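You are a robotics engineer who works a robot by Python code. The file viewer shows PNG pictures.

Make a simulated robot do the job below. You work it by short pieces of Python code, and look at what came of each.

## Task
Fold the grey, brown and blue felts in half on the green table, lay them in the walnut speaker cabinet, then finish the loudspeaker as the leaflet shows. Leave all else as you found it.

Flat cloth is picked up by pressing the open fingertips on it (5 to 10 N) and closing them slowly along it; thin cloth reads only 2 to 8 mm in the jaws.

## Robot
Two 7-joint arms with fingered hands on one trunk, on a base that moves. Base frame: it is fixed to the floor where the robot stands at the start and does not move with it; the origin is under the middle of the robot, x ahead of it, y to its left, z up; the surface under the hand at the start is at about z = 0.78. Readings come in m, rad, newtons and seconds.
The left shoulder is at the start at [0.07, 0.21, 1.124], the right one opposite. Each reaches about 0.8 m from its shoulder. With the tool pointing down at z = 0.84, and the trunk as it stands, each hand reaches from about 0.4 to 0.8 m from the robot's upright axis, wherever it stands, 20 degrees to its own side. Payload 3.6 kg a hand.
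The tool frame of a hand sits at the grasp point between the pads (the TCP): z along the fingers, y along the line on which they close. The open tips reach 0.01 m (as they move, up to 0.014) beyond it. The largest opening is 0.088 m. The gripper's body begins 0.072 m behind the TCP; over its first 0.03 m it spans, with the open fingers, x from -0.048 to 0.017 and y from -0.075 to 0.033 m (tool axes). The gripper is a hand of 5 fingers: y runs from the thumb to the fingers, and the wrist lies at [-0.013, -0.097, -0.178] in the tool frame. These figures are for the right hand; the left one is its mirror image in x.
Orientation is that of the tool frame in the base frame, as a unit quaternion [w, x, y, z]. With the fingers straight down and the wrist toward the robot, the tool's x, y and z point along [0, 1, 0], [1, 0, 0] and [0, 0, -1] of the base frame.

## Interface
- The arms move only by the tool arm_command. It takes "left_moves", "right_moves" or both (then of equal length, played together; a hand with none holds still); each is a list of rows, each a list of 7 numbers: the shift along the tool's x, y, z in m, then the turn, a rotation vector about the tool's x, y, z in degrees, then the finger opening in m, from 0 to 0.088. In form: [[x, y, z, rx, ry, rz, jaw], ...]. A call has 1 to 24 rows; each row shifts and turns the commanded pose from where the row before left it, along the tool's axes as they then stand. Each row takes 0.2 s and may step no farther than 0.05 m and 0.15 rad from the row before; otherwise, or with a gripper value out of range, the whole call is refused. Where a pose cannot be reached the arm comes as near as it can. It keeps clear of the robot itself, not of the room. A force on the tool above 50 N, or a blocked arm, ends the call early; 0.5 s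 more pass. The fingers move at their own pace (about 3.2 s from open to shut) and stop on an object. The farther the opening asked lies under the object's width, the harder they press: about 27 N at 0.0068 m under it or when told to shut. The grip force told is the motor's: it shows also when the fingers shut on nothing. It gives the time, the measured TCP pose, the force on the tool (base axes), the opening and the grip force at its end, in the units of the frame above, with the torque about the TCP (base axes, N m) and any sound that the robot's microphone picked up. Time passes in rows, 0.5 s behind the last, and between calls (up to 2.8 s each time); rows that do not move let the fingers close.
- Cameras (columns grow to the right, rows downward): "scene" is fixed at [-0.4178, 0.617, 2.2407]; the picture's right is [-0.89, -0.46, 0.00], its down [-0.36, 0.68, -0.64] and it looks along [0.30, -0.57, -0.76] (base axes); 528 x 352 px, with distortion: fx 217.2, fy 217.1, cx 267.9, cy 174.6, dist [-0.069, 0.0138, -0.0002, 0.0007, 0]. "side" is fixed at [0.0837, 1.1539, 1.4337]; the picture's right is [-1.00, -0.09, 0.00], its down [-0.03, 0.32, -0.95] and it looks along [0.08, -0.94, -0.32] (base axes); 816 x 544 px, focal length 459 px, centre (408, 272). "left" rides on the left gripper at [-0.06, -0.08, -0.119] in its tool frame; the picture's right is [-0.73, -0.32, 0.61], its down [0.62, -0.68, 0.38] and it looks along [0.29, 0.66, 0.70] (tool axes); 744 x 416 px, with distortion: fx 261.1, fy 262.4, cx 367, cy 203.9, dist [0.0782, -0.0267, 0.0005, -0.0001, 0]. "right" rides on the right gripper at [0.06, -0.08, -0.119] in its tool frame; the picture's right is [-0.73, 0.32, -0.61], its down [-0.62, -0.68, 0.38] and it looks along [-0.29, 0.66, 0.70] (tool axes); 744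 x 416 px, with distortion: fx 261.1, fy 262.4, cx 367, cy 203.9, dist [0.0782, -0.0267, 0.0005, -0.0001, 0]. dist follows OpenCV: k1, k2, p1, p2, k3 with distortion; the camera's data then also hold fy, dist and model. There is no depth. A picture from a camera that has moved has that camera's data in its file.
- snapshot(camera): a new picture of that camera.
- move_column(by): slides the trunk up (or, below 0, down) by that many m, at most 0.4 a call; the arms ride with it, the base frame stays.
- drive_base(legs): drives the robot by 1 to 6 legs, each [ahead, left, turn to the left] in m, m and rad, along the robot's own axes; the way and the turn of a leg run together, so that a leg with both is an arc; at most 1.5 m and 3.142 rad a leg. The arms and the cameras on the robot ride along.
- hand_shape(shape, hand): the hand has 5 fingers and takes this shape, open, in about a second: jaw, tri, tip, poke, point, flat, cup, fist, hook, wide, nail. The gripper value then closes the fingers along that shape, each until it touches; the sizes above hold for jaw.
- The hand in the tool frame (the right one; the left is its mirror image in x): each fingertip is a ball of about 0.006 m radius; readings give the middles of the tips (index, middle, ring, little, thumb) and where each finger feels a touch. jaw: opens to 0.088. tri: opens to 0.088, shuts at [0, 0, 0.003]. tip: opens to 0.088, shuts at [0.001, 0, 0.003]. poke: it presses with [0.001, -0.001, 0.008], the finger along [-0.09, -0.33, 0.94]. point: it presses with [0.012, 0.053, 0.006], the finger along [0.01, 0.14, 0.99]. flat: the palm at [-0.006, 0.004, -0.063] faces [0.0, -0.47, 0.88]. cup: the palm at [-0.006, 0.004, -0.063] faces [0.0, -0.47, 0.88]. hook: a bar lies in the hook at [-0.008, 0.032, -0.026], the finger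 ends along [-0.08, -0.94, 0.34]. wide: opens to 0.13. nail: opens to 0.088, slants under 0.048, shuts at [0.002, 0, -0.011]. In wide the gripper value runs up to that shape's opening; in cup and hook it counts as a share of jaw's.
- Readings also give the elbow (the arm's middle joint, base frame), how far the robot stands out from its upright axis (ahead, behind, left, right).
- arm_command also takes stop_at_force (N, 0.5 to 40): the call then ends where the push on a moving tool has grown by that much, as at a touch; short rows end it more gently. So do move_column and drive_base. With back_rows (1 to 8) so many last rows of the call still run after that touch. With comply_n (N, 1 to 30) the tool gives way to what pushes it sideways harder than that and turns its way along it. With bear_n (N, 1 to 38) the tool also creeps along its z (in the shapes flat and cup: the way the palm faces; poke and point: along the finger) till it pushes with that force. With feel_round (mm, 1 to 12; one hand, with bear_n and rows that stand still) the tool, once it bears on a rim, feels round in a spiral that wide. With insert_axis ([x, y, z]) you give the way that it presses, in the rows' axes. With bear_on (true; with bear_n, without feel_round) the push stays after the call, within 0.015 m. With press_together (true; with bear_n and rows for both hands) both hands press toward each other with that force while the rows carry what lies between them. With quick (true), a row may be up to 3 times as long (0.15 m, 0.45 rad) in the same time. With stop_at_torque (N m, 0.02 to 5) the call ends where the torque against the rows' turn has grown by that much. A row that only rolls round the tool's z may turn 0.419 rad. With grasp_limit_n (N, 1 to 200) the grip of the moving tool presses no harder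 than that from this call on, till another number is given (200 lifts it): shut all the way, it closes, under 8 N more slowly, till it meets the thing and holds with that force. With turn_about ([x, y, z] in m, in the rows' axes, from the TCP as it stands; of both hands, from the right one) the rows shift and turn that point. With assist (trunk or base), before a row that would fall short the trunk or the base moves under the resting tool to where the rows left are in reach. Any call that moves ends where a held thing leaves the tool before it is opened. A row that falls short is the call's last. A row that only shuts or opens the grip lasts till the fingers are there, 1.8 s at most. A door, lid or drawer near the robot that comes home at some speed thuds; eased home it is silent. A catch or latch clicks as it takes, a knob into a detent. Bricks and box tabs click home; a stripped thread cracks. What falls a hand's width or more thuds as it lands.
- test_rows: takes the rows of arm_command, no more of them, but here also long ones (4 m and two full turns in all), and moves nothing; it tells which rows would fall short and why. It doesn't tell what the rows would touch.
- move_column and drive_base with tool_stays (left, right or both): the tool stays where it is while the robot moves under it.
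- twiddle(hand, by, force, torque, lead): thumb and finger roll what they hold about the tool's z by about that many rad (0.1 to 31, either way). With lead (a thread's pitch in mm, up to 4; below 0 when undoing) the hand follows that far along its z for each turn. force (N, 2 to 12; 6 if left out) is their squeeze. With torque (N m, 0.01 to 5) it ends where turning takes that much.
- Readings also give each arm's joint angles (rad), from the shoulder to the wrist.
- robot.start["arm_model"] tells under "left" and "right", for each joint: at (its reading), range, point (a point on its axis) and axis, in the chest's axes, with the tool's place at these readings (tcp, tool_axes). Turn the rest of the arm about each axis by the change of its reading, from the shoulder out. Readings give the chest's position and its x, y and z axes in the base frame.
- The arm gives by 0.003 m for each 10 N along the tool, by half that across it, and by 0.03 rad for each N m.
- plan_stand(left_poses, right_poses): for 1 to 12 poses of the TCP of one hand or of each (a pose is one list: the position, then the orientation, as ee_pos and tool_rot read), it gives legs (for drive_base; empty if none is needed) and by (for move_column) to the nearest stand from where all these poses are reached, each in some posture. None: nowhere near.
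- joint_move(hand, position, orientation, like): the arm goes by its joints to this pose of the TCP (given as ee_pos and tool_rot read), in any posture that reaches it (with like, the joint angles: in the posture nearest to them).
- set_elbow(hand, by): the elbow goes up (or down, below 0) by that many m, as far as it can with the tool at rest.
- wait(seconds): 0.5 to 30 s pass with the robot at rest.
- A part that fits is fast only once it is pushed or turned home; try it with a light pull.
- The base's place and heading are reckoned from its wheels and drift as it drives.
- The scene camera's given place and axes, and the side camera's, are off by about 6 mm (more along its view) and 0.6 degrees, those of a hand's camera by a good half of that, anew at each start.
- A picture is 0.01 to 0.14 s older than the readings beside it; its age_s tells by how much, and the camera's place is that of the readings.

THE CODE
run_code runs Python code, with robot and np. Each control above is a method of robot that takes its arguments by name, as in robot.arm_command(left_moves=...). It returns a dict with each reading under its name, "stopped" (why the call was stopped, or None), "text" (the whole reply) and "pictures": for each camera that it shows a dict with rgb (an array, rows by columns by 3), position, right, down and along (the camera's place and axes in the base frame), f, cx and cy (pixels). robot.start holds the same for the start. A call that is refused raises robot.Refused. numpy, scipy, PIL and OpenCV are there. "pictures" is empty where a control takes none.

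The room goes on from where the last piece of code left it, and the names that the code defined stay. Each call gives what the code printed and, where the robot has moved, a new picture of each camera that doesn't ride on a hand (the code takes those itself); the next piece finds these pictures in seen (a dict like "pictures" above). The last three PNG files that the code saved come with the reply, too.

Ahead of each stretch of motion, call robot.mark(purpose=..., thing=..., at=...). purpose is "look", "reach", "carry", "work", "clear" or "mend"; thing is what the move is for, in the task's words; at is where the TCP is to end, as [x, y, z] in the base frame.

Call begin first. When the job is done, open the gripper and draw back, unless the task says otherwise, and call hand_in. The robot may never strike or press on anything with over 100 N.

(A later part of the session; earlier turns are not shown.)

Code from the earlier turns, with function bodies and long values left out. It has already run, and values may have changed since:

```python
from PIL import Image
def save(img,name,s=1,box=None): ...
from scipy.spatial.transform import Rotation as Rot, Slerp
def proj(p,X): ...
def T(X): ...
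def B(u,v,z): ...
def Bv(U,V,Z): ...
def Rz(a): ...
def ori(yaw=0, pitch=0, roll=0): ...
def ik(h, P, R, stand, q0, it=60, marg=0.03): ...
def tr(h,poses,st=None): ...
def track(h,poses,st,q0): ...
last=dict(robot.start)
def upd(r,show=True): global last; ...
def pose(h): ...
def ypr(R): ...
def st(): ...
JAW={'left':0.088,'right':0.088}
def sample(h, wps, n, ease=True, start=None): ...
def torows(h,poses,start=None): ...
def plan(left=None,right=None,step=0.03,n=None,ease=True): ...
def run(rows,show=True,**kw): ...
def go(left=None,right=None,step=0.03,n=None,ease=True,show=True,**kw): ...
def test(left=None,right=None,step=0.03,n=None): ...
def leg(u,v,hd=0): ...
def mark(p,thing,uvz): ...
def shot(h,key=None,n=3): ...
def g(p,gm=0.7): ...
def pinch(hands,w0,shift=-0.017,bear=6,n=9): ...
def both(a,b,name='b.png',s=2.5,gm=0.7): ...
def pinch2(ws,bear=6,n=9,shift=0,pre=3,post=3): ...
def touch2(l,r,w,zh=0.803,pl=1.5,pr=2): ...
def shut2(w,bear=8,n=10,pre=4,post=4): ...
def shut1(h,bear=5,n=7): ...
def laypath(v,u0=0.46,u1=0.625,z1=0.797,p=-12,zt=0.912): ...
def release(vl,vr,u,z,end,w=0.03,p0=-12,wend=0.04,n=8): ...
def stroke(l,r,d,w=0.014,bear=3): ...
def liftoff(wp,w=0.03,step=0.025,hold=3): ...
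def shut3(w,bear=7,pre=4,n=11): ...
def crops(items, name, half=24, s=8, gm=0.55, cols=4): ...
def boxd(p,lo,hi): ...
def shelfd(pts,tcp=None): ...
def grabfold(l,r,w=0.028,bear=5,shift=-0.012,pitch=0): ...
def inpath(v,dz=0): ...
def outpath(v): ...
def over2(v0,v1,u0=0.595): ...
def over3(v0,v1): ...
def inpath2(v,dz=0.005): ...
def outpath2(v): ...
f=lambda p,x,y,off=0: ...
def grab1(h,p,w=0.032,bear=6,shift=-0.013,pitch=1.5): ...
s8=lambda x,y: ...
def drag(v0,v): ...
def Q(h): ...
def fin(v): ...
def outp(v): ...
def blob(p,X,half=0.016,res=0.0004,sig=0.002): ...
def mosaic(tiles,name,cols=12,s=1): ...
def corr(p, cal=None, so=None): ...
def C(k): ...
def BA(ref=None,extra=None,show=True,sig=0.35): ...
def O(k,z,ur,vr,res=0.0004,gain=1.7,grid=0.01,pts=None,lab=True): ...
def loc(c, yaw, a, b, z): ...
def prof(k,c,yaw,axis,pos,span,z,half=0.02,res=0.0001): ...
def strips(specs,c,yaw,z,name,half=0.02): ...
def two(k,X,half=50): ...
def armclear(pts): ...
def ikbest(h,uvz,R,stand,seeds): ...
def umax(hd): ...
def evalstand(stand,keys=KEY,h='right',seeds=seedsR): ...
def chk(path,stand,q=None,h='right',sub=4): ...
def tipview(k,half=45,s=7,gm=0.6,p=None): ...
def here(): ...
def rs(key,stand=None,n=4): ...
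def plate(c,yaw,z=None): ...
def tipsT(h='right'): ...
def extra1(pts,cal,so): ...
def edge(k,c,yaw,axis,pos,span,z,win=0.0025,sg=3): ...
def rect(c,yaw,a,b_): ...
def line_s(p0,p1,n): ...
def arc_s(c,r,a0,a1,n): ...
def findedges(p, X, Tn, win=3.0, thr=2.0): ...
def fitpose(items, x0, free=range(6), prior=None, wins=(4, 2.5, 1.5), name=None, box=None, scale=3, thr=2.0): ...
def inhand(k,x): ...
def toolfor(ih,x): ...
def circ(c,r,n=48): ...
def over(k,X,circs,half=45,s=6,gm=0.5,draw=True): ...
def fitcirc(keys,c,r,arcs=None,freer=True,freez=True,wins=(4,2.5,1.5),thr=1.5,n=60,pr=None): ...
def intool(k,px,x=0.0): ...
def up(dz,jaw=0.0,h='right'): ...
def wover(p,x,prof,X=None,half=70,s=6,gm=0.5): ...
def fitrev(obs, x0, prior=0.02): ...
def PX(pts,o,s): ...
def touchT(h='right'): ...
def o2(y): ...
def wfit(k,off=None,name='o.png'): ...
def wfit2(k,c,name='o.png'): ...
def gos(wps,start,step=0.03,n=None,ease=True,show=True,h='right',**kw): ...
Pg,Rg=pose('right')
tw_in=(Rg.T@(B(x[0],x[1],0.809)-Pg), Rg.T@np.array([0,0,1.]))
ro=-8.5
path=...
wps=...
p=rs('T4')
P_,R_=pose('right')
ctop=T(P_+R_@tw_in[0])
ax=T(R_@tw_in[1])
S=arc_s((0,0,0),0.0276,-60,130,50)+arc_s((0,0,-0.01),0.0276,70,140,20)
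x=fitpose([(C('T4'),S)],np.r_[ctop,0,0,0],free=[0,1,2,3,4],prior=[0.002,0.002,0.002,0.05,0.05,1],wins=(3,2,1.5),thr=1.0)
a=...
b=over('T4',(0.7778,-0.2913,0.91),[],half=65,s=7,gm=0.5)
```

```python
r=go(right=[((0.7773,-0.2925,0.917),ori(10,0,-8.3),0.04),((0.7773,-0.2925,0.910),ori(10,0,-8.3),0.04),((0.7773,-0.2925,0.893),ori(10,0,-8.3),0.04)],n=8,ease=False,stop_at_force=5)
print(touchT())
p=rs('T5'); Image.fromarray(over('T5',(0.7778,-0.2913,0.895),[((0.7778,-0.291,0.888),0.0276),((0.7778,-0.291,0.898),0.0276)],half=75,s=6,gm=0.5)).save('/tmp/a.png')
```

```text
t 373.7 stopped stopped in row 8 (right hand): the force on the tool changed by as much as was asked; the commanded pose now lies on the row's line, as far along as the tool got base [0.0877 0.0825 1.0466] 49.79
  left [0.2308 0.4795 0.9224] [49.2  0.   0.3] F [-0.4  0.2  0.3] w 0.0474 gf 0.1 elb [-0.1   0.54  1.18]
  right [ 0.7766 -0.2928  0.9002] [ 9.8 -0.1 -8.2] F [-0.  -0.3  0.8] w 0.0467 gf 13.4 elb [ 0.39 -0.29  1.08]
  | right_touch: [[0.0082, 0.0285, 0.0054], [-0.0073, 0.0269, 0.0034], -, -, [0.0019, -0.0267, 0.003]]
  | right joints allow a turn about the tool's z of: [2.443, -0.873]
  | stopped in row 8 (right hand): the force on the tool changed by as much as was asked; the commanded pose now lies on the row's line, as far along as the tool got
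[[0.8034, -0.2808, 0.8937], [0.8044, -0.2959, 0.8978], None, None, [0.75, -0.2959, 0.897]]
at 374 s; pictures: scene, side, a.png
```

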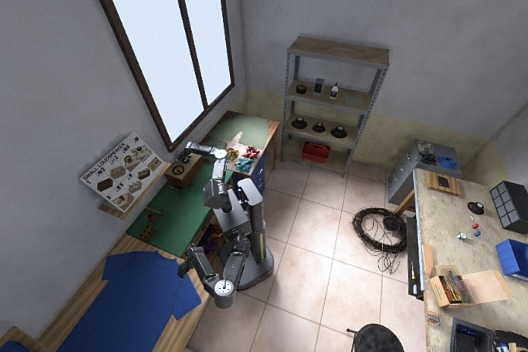

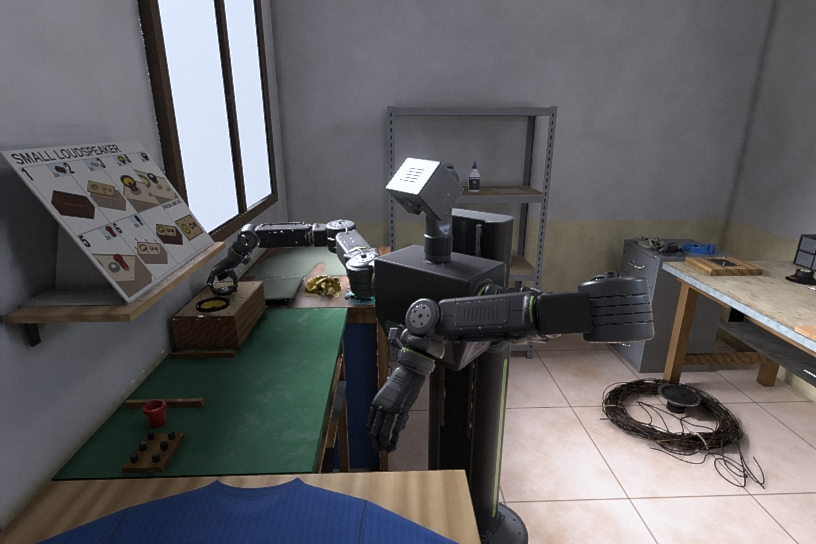

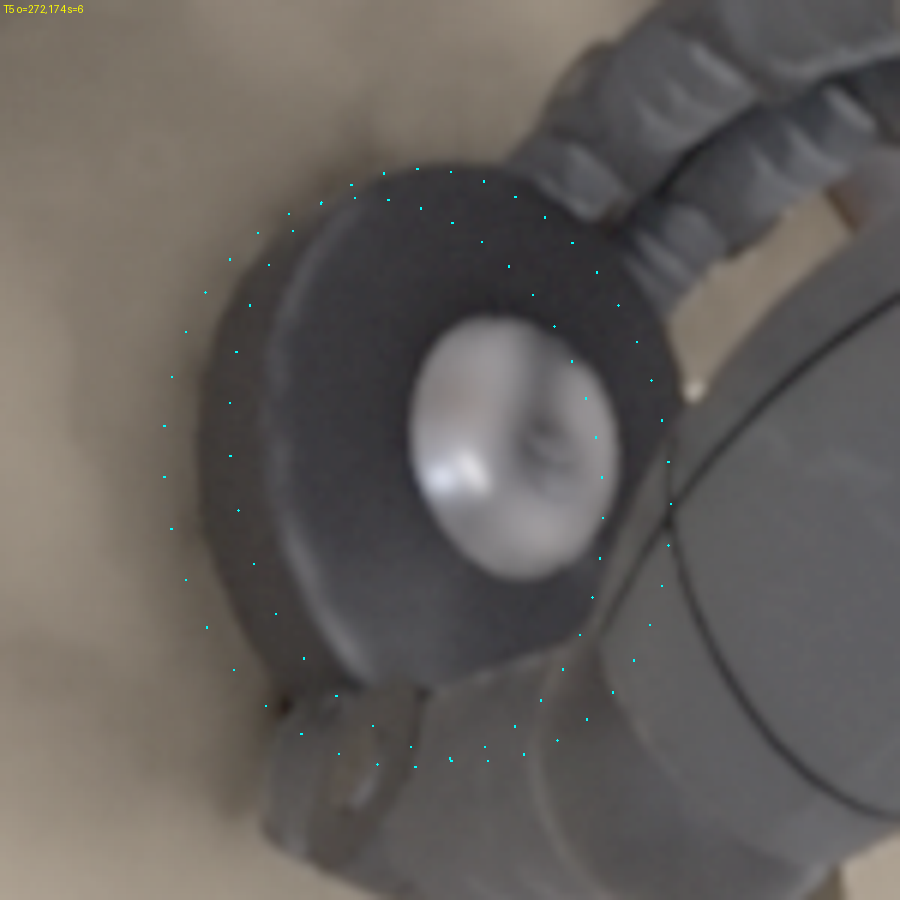

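```python
r=upd(robot.arm_command(right_moves=[[0,0,0,0,0,0,0.062]]*2)); JAW['right']=0.062
print(touchT())
p=rs('T6'); Image.fromarray(over('T6',(0.7778,-0.2913,0.895),[((0.7778,-0.291,0.888),0.0276),((0.7778,-0.291,0.898),0.0276)],half=75,s=6,gm=0.5)).save('/tmp/a.png')
x=fitpose([(C('T6'),S)],np.r_[0.7778,-0.291,0.899,0,0,0],free=[0,1,2,3,4],prior=[0.001,0.001,0.004,0.05,0.05,1],wins=(4,2,1.5),thr=1.0)
```

```text
t 375.3 stopped None base [0.0877 0.0825 1.0466] 49.79
  left [0.2309 0.4795 0.9225] [49.2  0.   0.3] F [-0.4 -0.   0.2] w 0.0474 gf 0.0 elb [-0.1   0.54  1.18]
  right [ 0.7768 -0.2929  0.9001] [ 9.8 -0.2 -8.3] F [-0.3 -0.6  0.6] w 0.0624 gf 0.0 elb [ 0.39 -0.29  1.08]
  | left_mean force: [-0.29, 0.06, 0.22]
  | right_mean force: [-0.33, -0.38, 0.6]
  | right joints allow a turn about the tool's z of: [2.443, -0.873]
None
pose [ 0.7773 -0.2917  0.8981] [-0.62  0.51  0.  ] sd mm [0.44 0.15 0.56] [0.33 0.46 0.  ] n 69 med px 0.12
at 375 s; pictures: scene, side, a.png
```

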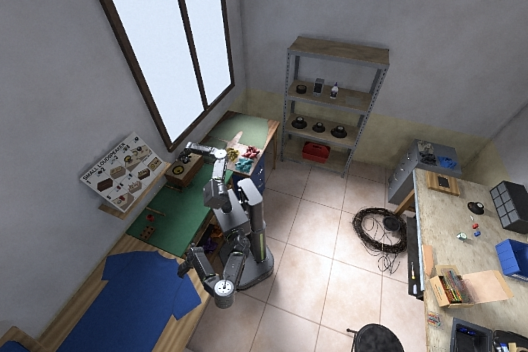

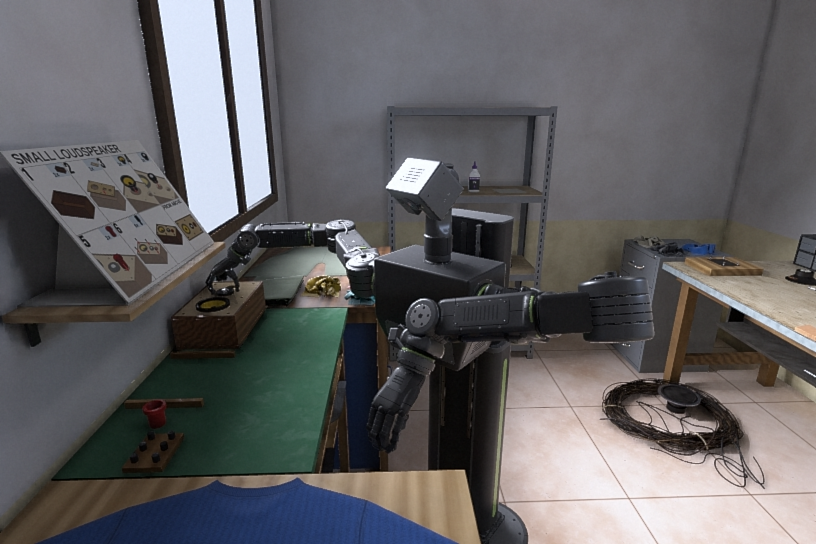

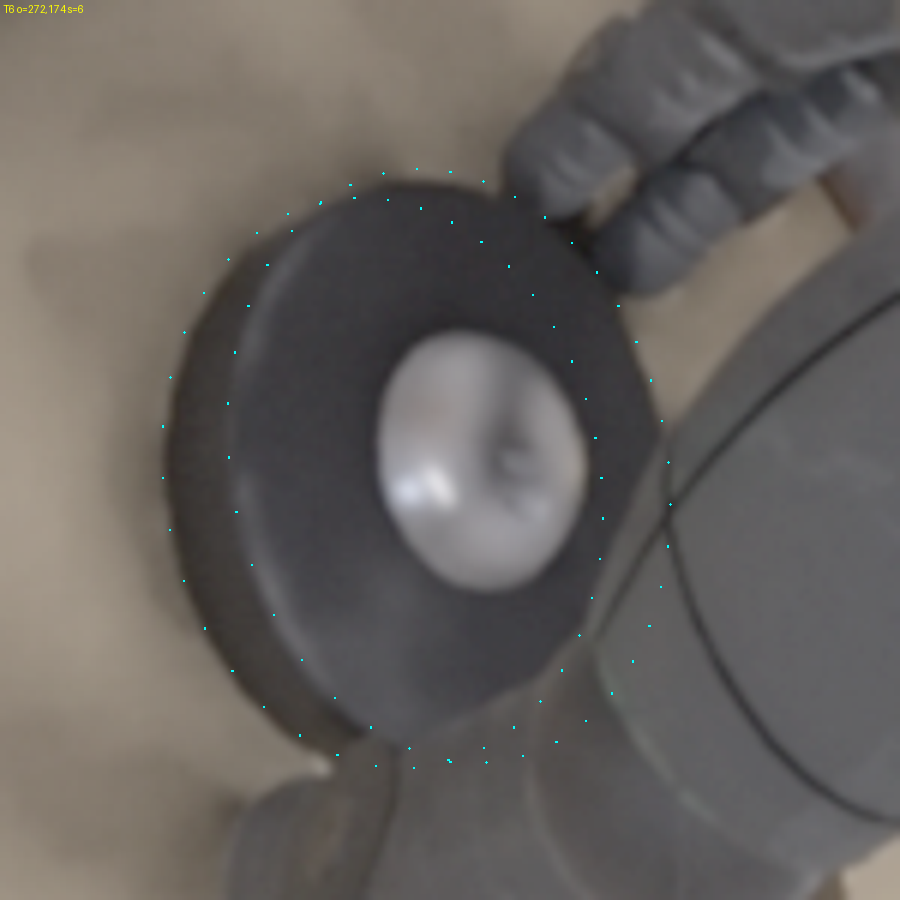

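```python
mark('work','tweeter',(0.7774,-0.2915,0.907))
r=go(right=[((0.7772,-0.292,0.9125),ori(10,0,-4),0.062),((0.7774,-0.2915,0.9135),ori(10,0,0),0.030)],n=4,ease=False,show=False)
if last['right_gripper_width']>0.034: r=upd(robot.arm_command(right_moves=[[0,0,0,0,0,0,0.030]]),False)
print(last['right_gripper_width'],tipsT().round(4))
r=upd(robot.arm_command(right_moves=[[0,0,0.0025,0,0,0,0.030]]*2+[[0,0,0,0,0,0,0.030]]*5,bear_n=25,grasp_limit_n=5))
print(touchT())
```

```text
0.0318 [[ 0.7963 -0.2806  0.9107]
 [ 0.7989 -0.2952  0.9101]
 [ 0.774  -0.313   0.9602]
 [ 0.7763 -0.321   0.9657]
 [ 0.7555 -0.2952  0.9107]]
t 378.8 stopped None base [0.0877 0.0825 1.0467] 49.79
  left [0.2278 0.481  0.9222] [49.2  0.1 -0.1] F [-0.2  0.1 -0.3] w 0.0474 gf 0.1 elb [-0.1   0.54  1.18]
  right [ 0.7753 -0.2894  0.9083] [9.7 0.5 0.1] F [ 0.9 -1.4 24.9] w 0.029 gf 0.8 elb [ 0.39 -0.29  1.07]
  | left_mean force: [-0.21, 0.08, -0.26]
  | right_mean force: [0.5, -1.51, 24.18]
  | right_touch: [[0.0092, 0.0215, 0.009], [-0.0116, 0.017, 0.0084], -, -, [0.0024, -0.0193, 0.0087]]
  | right joints allow a turn about the tool's z of: [2.269, -0.698]
[[0.795, -0.2767, 0.8995], [0.7941, -0.298, 0.9], None, None, [0.7559, -0.2903, 0.8994]]
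at 379 s; pictures: scene, side
```

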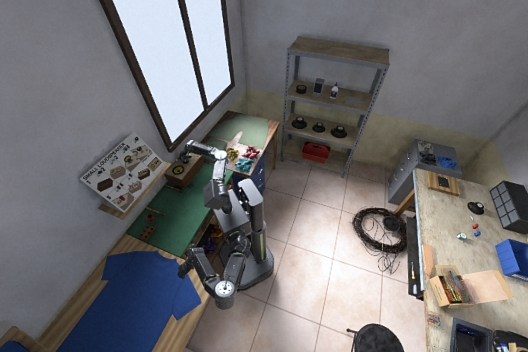

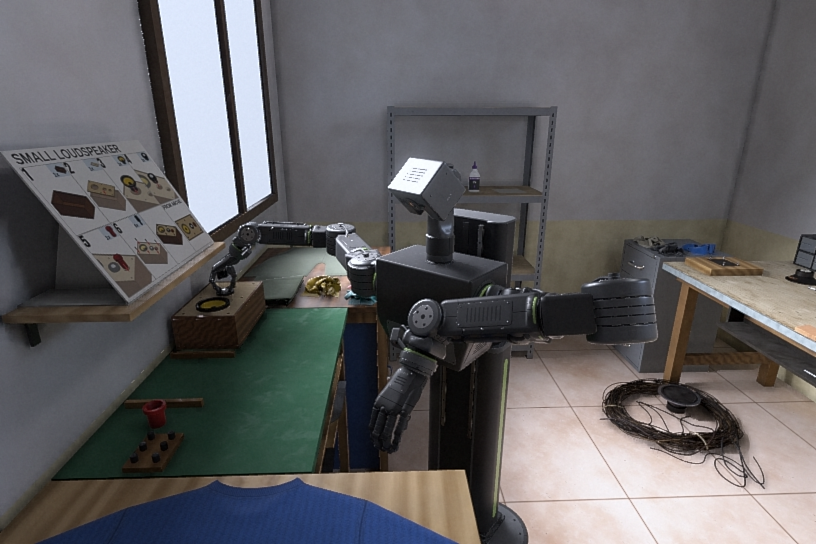

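```python
path=[((0.7774,-0.2915,0.91),ori(10,0,0)),((0.768,-0.275,0.932),ori(12,0,0)),((0.72,-0.18,0.936),ori(20)),((0.668,-0.06,0.925),ori(31)),((0.655,0.06,0.893),ori(43)),((0.685,0.17,0.860),ori(50)),((0.745,0.236,0.852),ori(55)),((0.7584,0.246,0.843),ori(55)),((0.7584,0.246,0.828),ori(55))]
q=chk(path,here())
print()
path2=[((0.7584,0.246,0.828),ori(55)),((0.755,0.243,0.848),ori(55)),((0.72,0.205,0.86),ori(53)),((0.665,0.13,0.875),ori(48)),((0.65,0.04,0.915),ori(40)),((0.655,-0.05,0.955),ori(30)),((0.71,-0.18,0.972),ori(17)),((0.765,-0.33,0.965),ori(2)),((0.7778,-0.353,0.945),ori(0)),((0.7778,-0.353,0.898),ori(0))]
q=chk(path2,here(),q)
```

```text
[ 0.777 -0.292  0.91 ] err 0.1 q [ 1.46  2.2  -1.44  1.32  1.74 -1.   -0.21] elb [ 0.39 -0.29  1.07] cab 0.155
[ 0.768 -0.275  0.932] err 0.1 q [ 1.44  2.23 -1.37  1.39  1.74 -1.05 -0.18] elb [ 0.39 -0.29  1.07] wall 0.175
[ 0.72  -0.18   0.936] err 0.0 q [ 1.41  2.34 -1.34  1.81  1.69 -1.02  0.02] elb [ 0.35 -0.3   1.08] shelf 0.132
[ 0.668 -0.06   0.925] err 0.0 q [ 1.38  2.32 -1.31  2.18  1.59 -0.97  0.26] elb [ 0.36 -0.3   1.09] shelf 0.071
[0.655 0.06  0.893] err 0.0 q [ 1.32  2.03 -1.32  2.28  1.39 -0.93  0.48] elb [ 0.44 -0.27  1.08] shelf 0.088
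[0.685 0.17  0.86 ] err 0.0 q [ 1.27  1.62 -1.32  2.08  1.23 -0.96  0.57] elb [ 0.54 -0.19  1.05] shelf 0.074
[0.745 0.236 0.852] err 0.0 q [ 1.29  1.34 -1.3   1.71  1.31 -0.96  0.34] elb [ 0.58 -0.12  1.03] shelf 0.068
[0.758 0.246 0.843] err 0.1 q [ 1.29  1.29 -1.31  1.63  1.31 -0.94  0.3 ] elb [ 0.58 -0.1   1.02] shelf 0.076
[0.758 0.246 0.828] err 0.0 q [ 1.26  1.28 -1.32  1.63  1.3  -0.91  0.31] elb [ 0.58 -0.1   1.02] shelf 0.088

[0.758 0.246 0.828] err 0.0 q [ 1.26  1.28 -1.32  1.63  1.3  -0.91  0.31] elb [ 0.58 -0.1   1.02] shelf 0.088
[0.755 0.243 0.848] err 0.0 q [ 1.29  1.3  -1.3   1.65  1.32 -0.96  0.31] elb [ 0.58 -0.11  1.03] shelf 0.072
[0.72  0.205 0.86 ] err 0.0 q [ 1.29  1.47 -1.3   1.88  1.29 -0.97  0.43] elb [ 0.56 -0.15  1.04] shelf 0.06
[0.665 0.13  0.875] err 0.0 q [ 1.29  1.78 -1.31  2.2   1.28 -0.96  0.58] elb [ 0.5  -0.22  1.06] shelf 0.08
[0.65  0.04  0.915] err 0.0 q [ 1.35  2.1  -1.26  2.3   1.45 -0.99  0.47] elb [ 0.42 -0.28  1.08] shelf 0.083
[ 0.655 -0.05   0.955] err 0.0 q [ 1.4   2.32 -1.2   2.22  1.62 -1.08  0.33] elb [ 0.36 -0.3   1.09] shelf 0.071
[ 0.71  -0.18   0.972] err 0.0 q [ 1.41  2.36 -1.22  1.84  1.68 -1.12  0.1 ] elb [ 0.35 -0.3   1.09] shelf 0.128
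[ 0.765 -0.33   0.965] err 0.1 q [ 1.4   2.22 -1.26  1.24  1.69 -1.13 -0.13] elb [ 0.39 -0.29  1.08] wall 0.181
[ 0.778 -0.353  0.945] err 0.0 q [ 1.43  2.16 -1.31  1.11  1.7  -1.1  -0.19] elb [ 0.4  -0.29  1.08] wall 0.169
[ 0.778 -0.353  0.898] err 0.2 q [ 1.51  2.18 -1.48  1.14  1.7  -0.99 -0.2 ] elb [ 0.4  -0.29  1.06] cab 0.143
at 379 s; pictures: none, as the robot has not moved
```

```python
JAW['right']=0.03
mark('reach','red port',(0.7584,0.246,0.828))
wps=[((0.7770,-0.291,0.915),ori(10,0,0),0.03),((0.765,-0.27,0.933),ori(12,0,0),0.036),((0.72,-0.18,0.936),ori(20),0.05),((0.668,-0.06,0.925),ori(31),0.062),((0.655,0.06,0.893),ori(43),0.062),((0.685,0.17,0.860),ori(50),0.062),((0.742,0.233,0.852),ori(55),0.062),((0.7584,0.246,0.847),ori(55),0.062)]
r=gos(wps,((0.7774,-0.2915,0.892),ori(10,0,0)),n=24)
p=rs('P1')
x=fitcirc(['P1'],(0.7584,0.246,0.829),0.0231,arcs=[(0,200)],freez=False,freer=False,wins=(3,2,1.5))
Image.fromarray(over('P1',(0.7584,0.246,0.825),[((0.7584,0.246,0.829),0.0231),((0.7584,0.246,0.820),0.0231),((0.7584,0.246,0.781),0.0165)],half=90,s=5,gm=0.5)).save('/tmp/a.png')
save(g(p,0.6),'/tmp/b.png',2)
```

```text
t 384.1 stopped None base [0.0877 0.0825 1.0463] 49.79
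  left [0.2308 0.4801 0.9224] [49.2 -0.   0.1] F [-0.6 -0.1  0.1] w 0.0474 gf 0.1 elb [-0.1   0.54  1.18]
  right [0.7596 0.2463 0.8516] [54.9  0.1 -0.2] F [-0.4 -0.2  0.7] w 0.0602 gf 0.1 elb [ 0.58 -0.1   1.02]
  | right joints allow a turn about the tool's z of: [0.873, -1.047]
circle [0.758  0.2458 0.829  0.0231] n 56 med 0.18
at 384 s; pictures: scene, side, a.png, b.png
```

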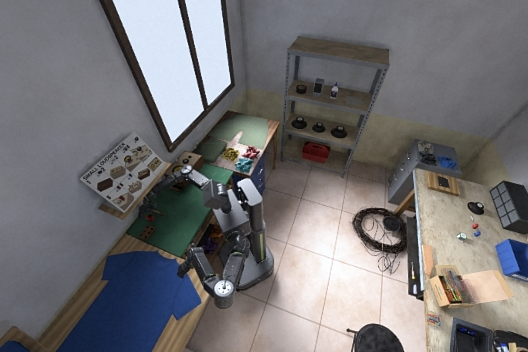

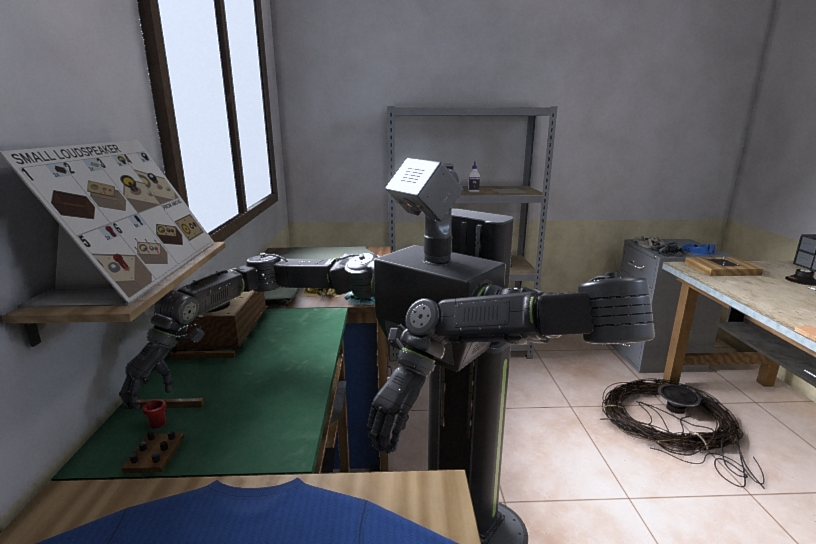

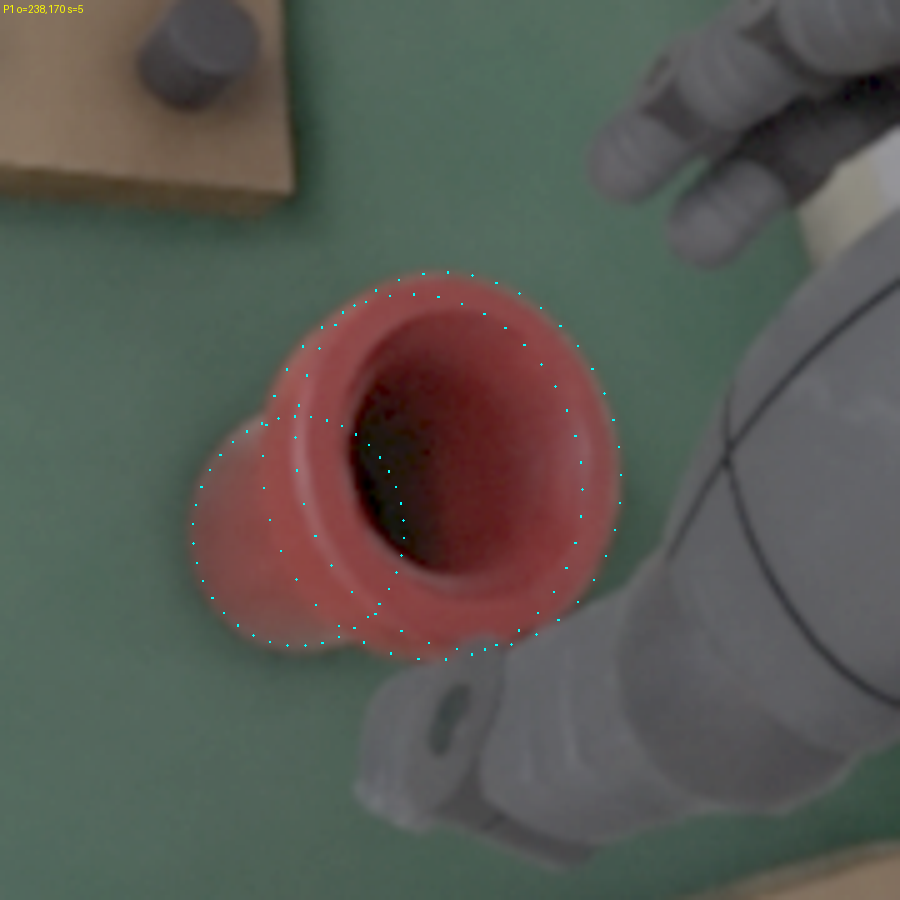

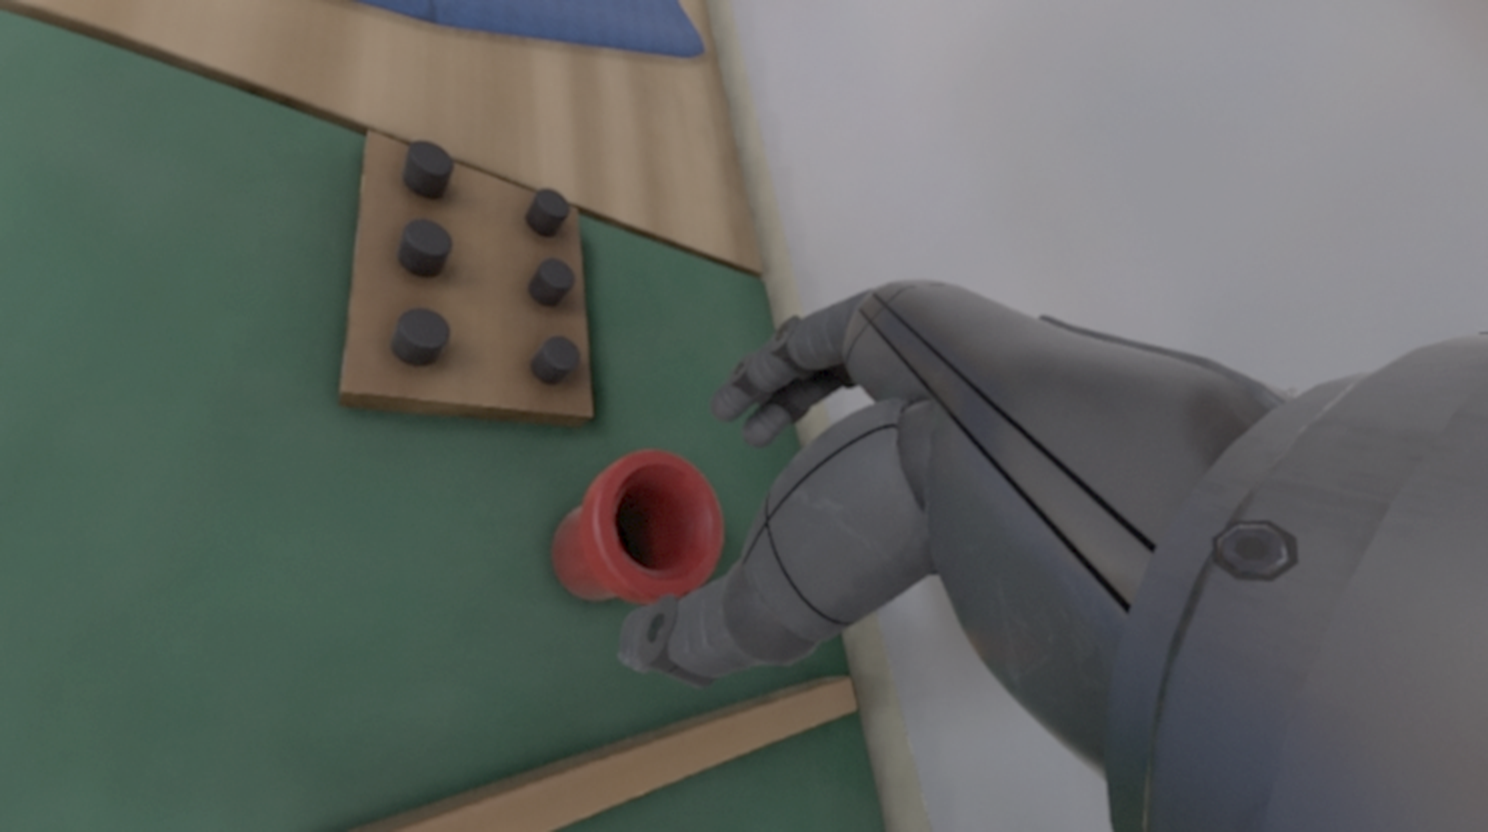

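```python
r=go(right=[((0.7581,0.2459,0.838),ori(55),0.060),((0.7581,0.2459,0.8278),ori(55),0.058)],n=4,show=False)
r=upd(robot.arm_command(right_moves=[[0,0,0,0,0,0,0.03]]*2,grasp_limit_n=12)); JAW['right']=0.03
print(tipsT().round(4)); print(touchT())
p=rs('P2')
Image.fromarray(over('P2',(0.7584,0.246,0.825),[((0.7584,0.246,0.829),0.0231),((0.7584,0.246,0.820),0.0231),((0.7584,0.246,0.781),0.0165)],half=90,s=5,gm=0.5)).save('/tmp/a.png')
```

```text
t 387.0 stopped None base [0.0877 0.0825 1.0463] 49.79
  left [0.2308 0.48   0.9224] [49.2 -0.   0.1] F [-0.4 -0.2 -0.3] w 0.0474 gf 0.1 elb [-0.1   0.54  1.18]
  right [0.7578 0.2463 0.8276] [54.9 -0.4  0. ] F [-0.6 -0.5  0.8] w 0.0381 gf 12.3 elb [ 0.58 -0.1   1.02]
  | left_mean force: [-0.27, -0.38, -0.31]
  | right_mean force: [-0.34, -0.53, 0.77]
  | right_touch: [[0.0062, 0.0224, 0.0042], [-0.0061, 0.0226, 0.0025], -, -, [-0.0009, -0.0217, 0.0031]]
  | right joints allow a turn about the tool's z of: [0.873, -1.222]
[[0.7657 0.2707 0.8239]
 [0.7783 0.2636 0.8241]
 [0.772  0.2296 0.8795]
 [0.779  0.2243 0.8846]
 [0.743  0.225  0.8254]]
[[0.7656, 0.2682, 0.8233], [0.7757, 0.2613, 0.825], None, None, [0.746, 0.228, 0.8246]]
at 387 s; pictures: scene, side, a.png
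```

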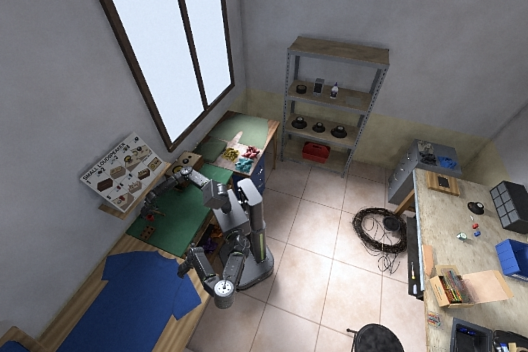

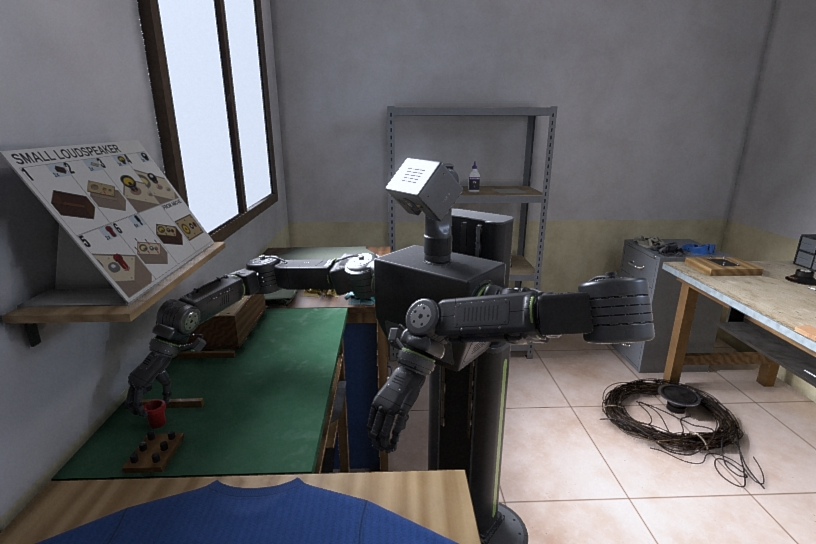

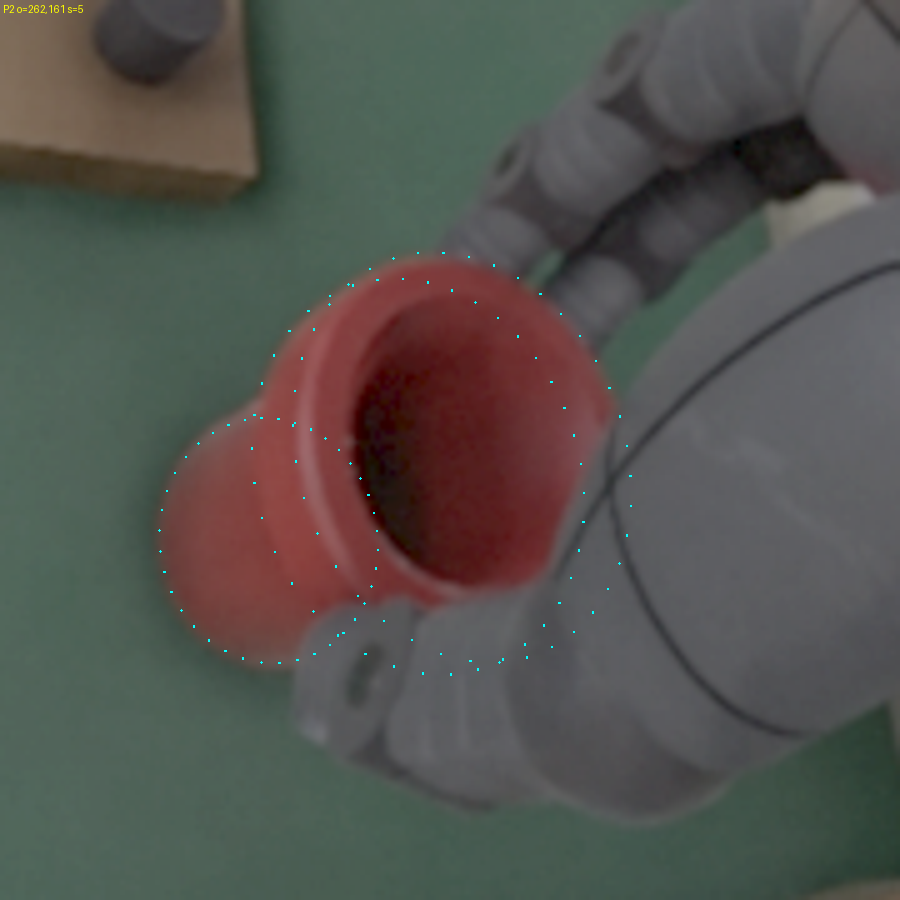

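```python
Pg,Rg=pose('right'); po_in=(Rg.T@(B(0.7582,0.2458,0.829)-Pg), Rg.T@np.array([0,0,1.])); print(po_in)
mark('carry','red port',(0.7778,-0.353,0.898))
wps=[((0.7565,0.2445,0.845),ori(55),0.03)]+[(X,R,0.03) for X,R in path2[2:7]]+[((0.762,-0.322,0.966),ori(3),0.03),((0.7778,-0.353,0.950),ori(0),0.03)]
r=go(right=wps,n=24)
print(touchT())
p=rs('P3'); save(g(p,0.6),'/tmp/a.png',2)
```

```text
(array([-0.0007, -0.0002, -0.0014]), array([ 0.0005, -0.0063, -1.    ]))
t 392.5 stopped None base [0.0877 0.0825 1.0473] 49.79
  left [0.2307 0.4797 0.9225] [49.2 -0.   0.1] F [-0.3 -0.4 -0.3] w 0.0474 gf 0.0 elb [-0.1   0.54  1.18]
  right [ 0.779  -0.3537  0.9467] [ 0.3 -0.1  0.3] F [-1.2 -0.1  0.3] w 0.0381 gf 12.4 elb [ 0.4  -0.29  1.08]
  | right_touch: [[0.0067, 0.0224, 0.0028], [-0.0059, 0.0223, 0.0026], -, -, [0.0001, -0.0215, 0.0019]]
  | right joints allow a turn about the tool's z of: [1.92, -0.524]
[[0.8013, -0.3469, 0.9439], [0.8013, -0.3595, 0.944], None, None, [0.7575, -0.3537, 0.9449]]
at 392 s; pictures: scene, side, a.png
```

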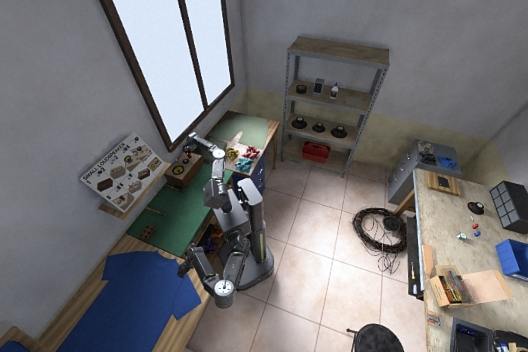

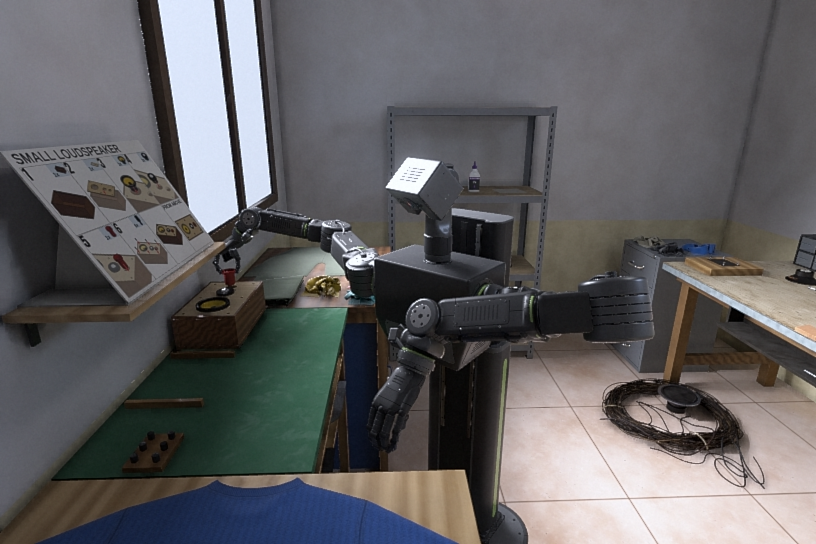

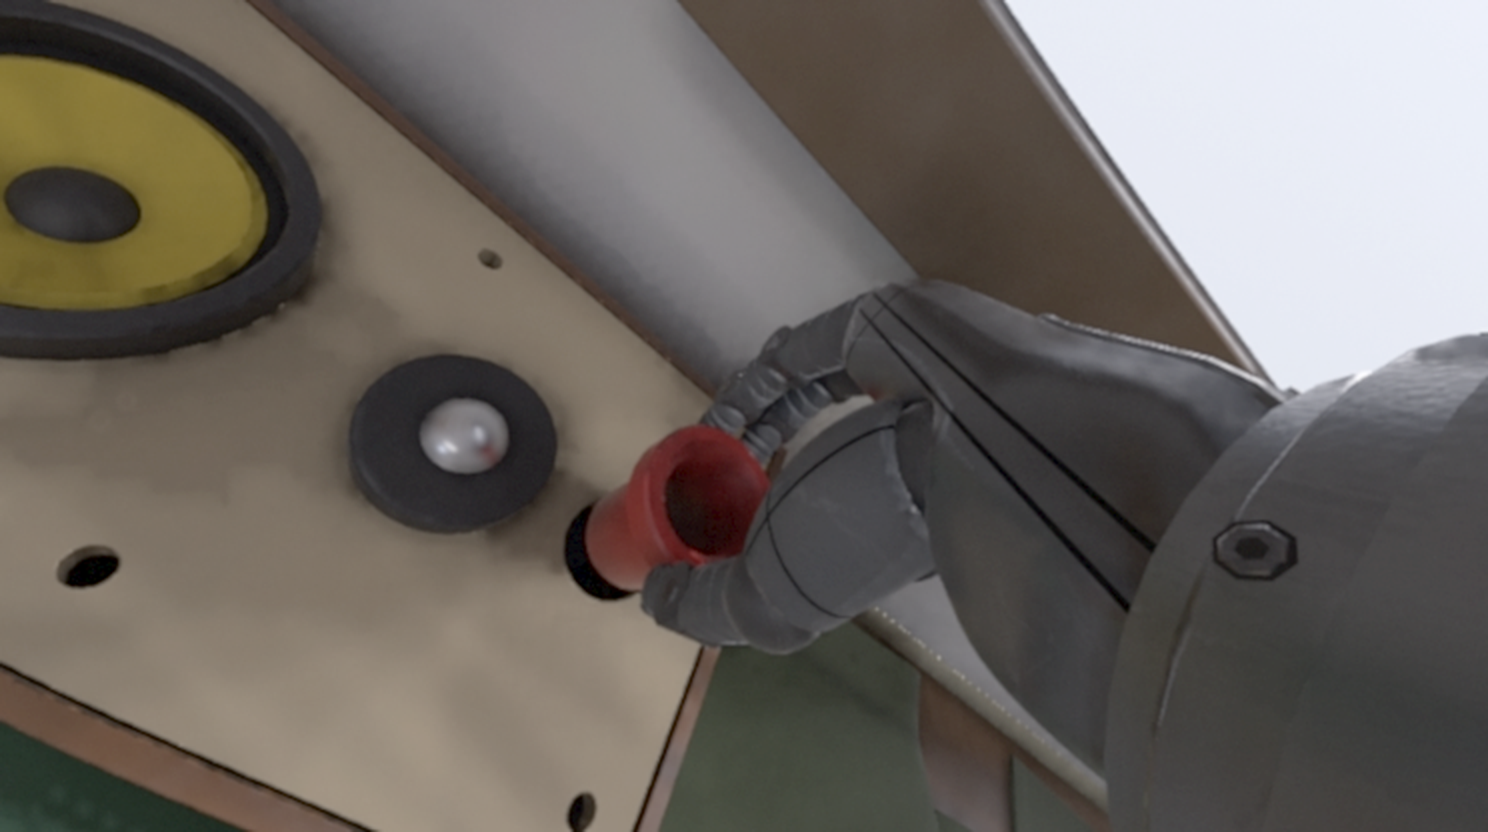

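```python
P_,R_=pose('right'); ctop=T(P_+R_@po_in[0]); ax=T(R_@po_in[1]); print(ctop,ax)
SP=arc_s((0,0,0),0.0231,-50,70,40)+arc_s((0,0,-0.048),0.0165,50,190,40)
# same fit on the picture at the grasp, for reference
SP2=arc_s((0,0,0),0.0231,-50+55,70+55,40)+arc_s((0,0,-0.048),0.0165,50+55,190+55,40)
x0=fitpose([(C('P2'),SP2)],np.r_[0.7582,0.2458,0.829,0,0,0],free=[0,1,3,4],wins=(3,2,1.5),thr=1.0)
x=fitpose([(C('P3'),SP)],np.r_[ctop,0,0,0],free=[0,1,3,4],wins=(3,2,1.5),thr=1.0)
bot=x[:3]+Rot.from_rotvec(x[3:]).apply([0,0,-0.048]); print('bottom',bot)
h=fitcirc(['P3'],(0.7778,-0.353,0.888),0.017,arcs=[(60,200)],freez=False,freer=True)
hp=[fitcirc(['P3'],(u,v,0.888),0.004,freez=False,wins=(3,2,1.5)) for u,v in [(0.712,-0.255),(0.8437,-0.255),(0.712,-0.383)]]
a=over('P3',(0.7778,-0.353,0.92),[(ctop,0.0231),(ctop+0.009*-ax,0.0231),(ctop-0.048*ax,0.0165),((0.7778,-0.353,0.888),0.017)],half=65,s=7,gm=0.5)
Image.fromarray(a).save('/tmp/a.png')
```

```text
[ 0.7788 -0.3544  0.9481] [-0.0038 -0.0054  1.    ]
pose [0.7582 0.2453 0.829 ] [ 1.07 -0.07  0.  ] sd mm [0.17 0.08 0.  ] [0.2  0.25 0.  ] n 80 med px 0.2
pose [ 0.7799 -0.3545  0.9481] [1.82 0.1  0.  ] sd mm [0.18 0.13 0.  ] [0.2 0.3 0. ] n 71 med px 0.15
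bottom [ 0.7798 -0.3529  0.9001]
circle [ 0.7781 -0.3529  0.888   0.0177] n 63 med 0.1
circle [ 0.7119 -0.2546  0.888   0.0044] n 63 med 0.2
circle [ 0.844  -0.2547  0.888   0.0042] n 63 med 0.09
circle [ 0.7117 -0.383   0.888   0.0042] n 46 med 0.08
at 392 s; pictures: a.png
```

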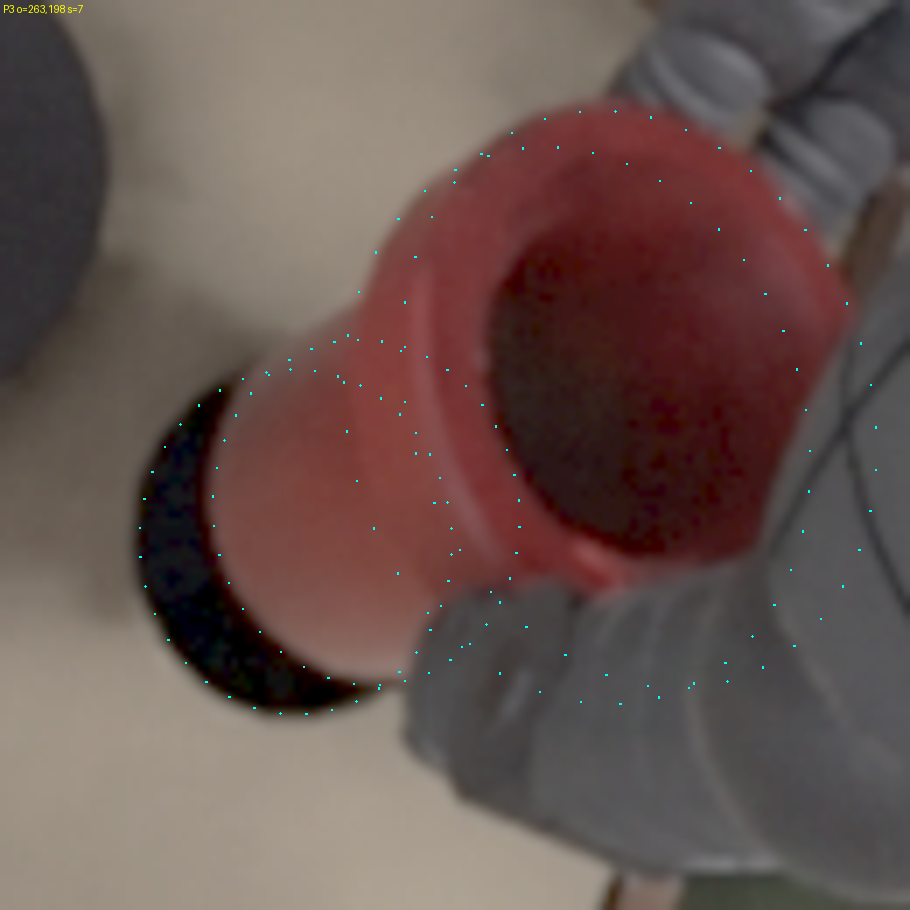

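```python
r=go(right=[((0.7773,-0.3532,0.940),ori(0.3,-0.1,0.3),0.03),((0.7774,-0.353,0.925),ori(0.3,-0.1,0.3),0.03),((0.7775,-0.3528,0.8935),ori(0.3,-0.1,0.3),0.03)],n=10,ease=False,stop_at_force=5)
print(touchT())
p=rs('P4'); Image.fromarray(over('P4',(0.7778,-0.353,0.895),[((0.778,-0.353,0.888),0.0231),((0.778,-0.353,0.897),0.0231)],half=75,s=6,gm=0.5)).save('/tmp/a.png')
```

```text
t 394.0 stopped stopped in row 5 (right hand): the force on the tool changed by as much as was asked; the commanded pose now lies on the row's line, as far along as the tool got base [0.0877 0.0825 1.0472] 49.79
  left [0.231  0.4794 0.9226] [49.2  0.   0.3] F [-0.6 -0.  -0.5] w 0.0474 gf 0.1 elb [-0.1   0.54  1.18]
  right [ 0.778  -0.3533  0.9343] [ 0.3 -0.1  0.2] F [-0.2  0.1  0.3] w 0.0382 gf 11.6 elb [ 0.4  -0.29  1.07]
  | right_touch: [[0.0054, 0.0208, 0.0031], [-0.0066, 0.0208, 0.0024], -, -, [-0.0009, -0.0229, 0.0021]]
  | right joints allow a turn about the tool's z of: [1.92, -0.524]
  | stopped in row 5 (right hand): the force on the tool changed by as much as was asked; the commanded pose now lies on the row's line, as far along as the tool got
[[0.7988, -0.3478, 0.9312], [0.7988, -0.3598, 0.9318], None, None, [0.7551, -0.3543, 0.9322]]
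at 394 s; pictures: scene, side, a.png
```

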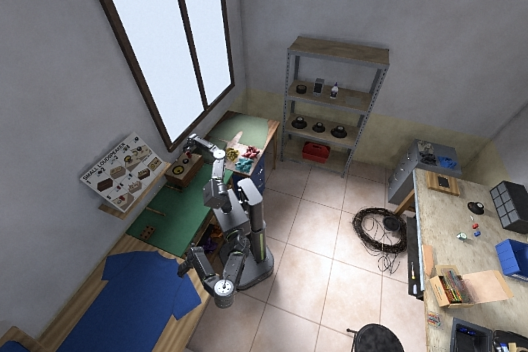

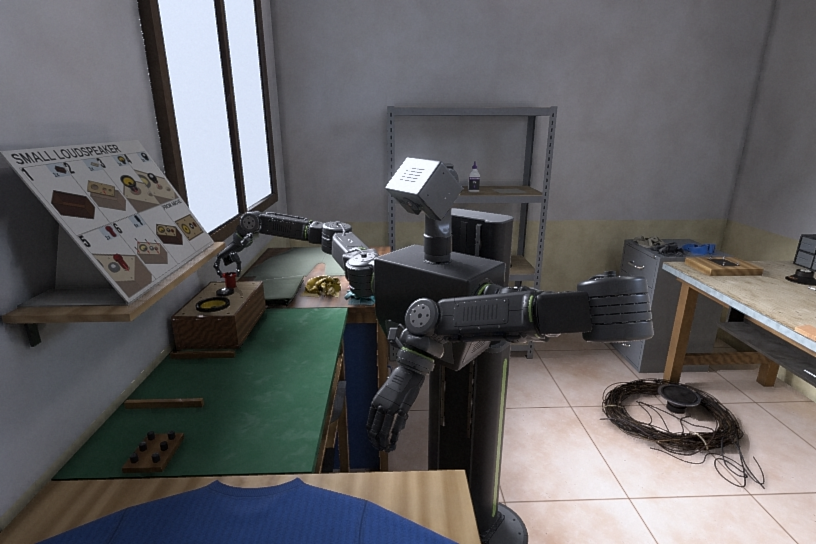

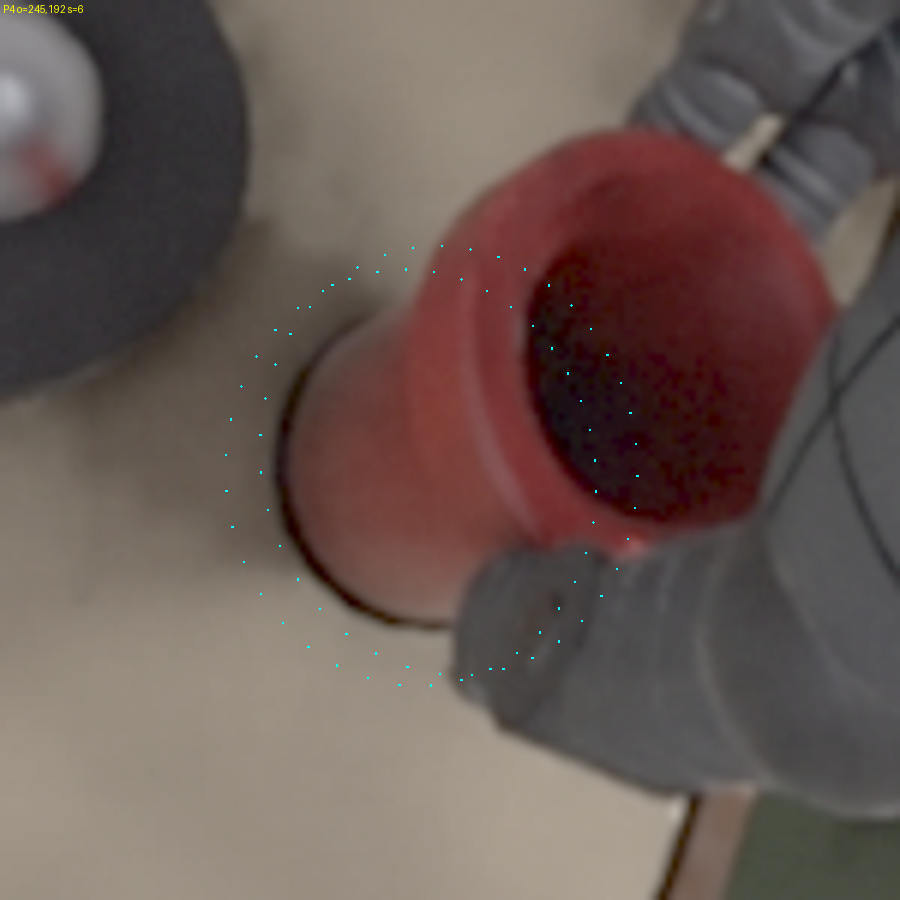

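```python
Image.fromarray(O('P4',0.888,(0.755,0.80),(-0.375,-0.33),0.00005,gain=1.5,grid=0.005,pts=[(0.778,-0.353,0.0175),(0.778,-0.353,0.0165)])).save('/tmp/a.png')
from scipy.ndimage import map_coordinates
pc=C('P4'); G=pc['rgb'].astype(float).mean(2)
for a in range(30,240,15):
    rr=np.linspace(0.012,0.022,101); X=np.c_[0.778+rr*np.cos(np.radians(a)),-0.353+rr*np.sin(np.radians(a)),0.888+0*rr]
    q=proj(pc,Bv(*X.T)); val=map_coordinates(G**2.2,[q[:,1],q[:,0]],order=3); i=np.argmin(val); 
    base=np.where(rr<rr[i],val[:15].mean(),val[-15:].mean()); 
    print(a,round(rr[i]*1e3,1),round(val[i]**(1/2.2)),round(val[:15].mean()**(1/2.2)),round(val[-15:].mean()**(1/2.2)),'width mm',round((np.clip(1-val/base,0,1)).sum()*0.1,2))
```

```text
30 18.8 27 29 30 width mm 0.67
45 12.4 23 23 39 width mm 4.03
60 18.2 12 23 23 width mm 1.69
75 17.8 10 23 24 width mm 2.09
90 17.5 3 20 22 width mm 3.11
code166:8: RuntimeWarning: invalid value encountered in scalar power
  print(a,round(rr[i]*1e3,1),round(val[i]**(1/2.2)),round(val[:15].mean()**(1/2.2)),round(val[-15:].mean()**(1/2.2)),'width mm',round((np.clip(1-val/base,0,1)).sum()*0.1,2))
Traceback (most recent call last):
  File "code166", line 8, in <module>
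    print(a,round(rr[i]*1e3,1),round(val[i]**(1/2.2)),round(val[:15].mean()**(1/2.2)),round(val[-15:].mean()**(1/2.2)),'width mm',round((np.clip(1-val/base,0,1)).sum()*0.1,2))
                               ~~~~~^^^^^^^^^^^^^^^^^
ValueError: cannot convert float NaN to integer
at 394 s; pictures: a.png
```

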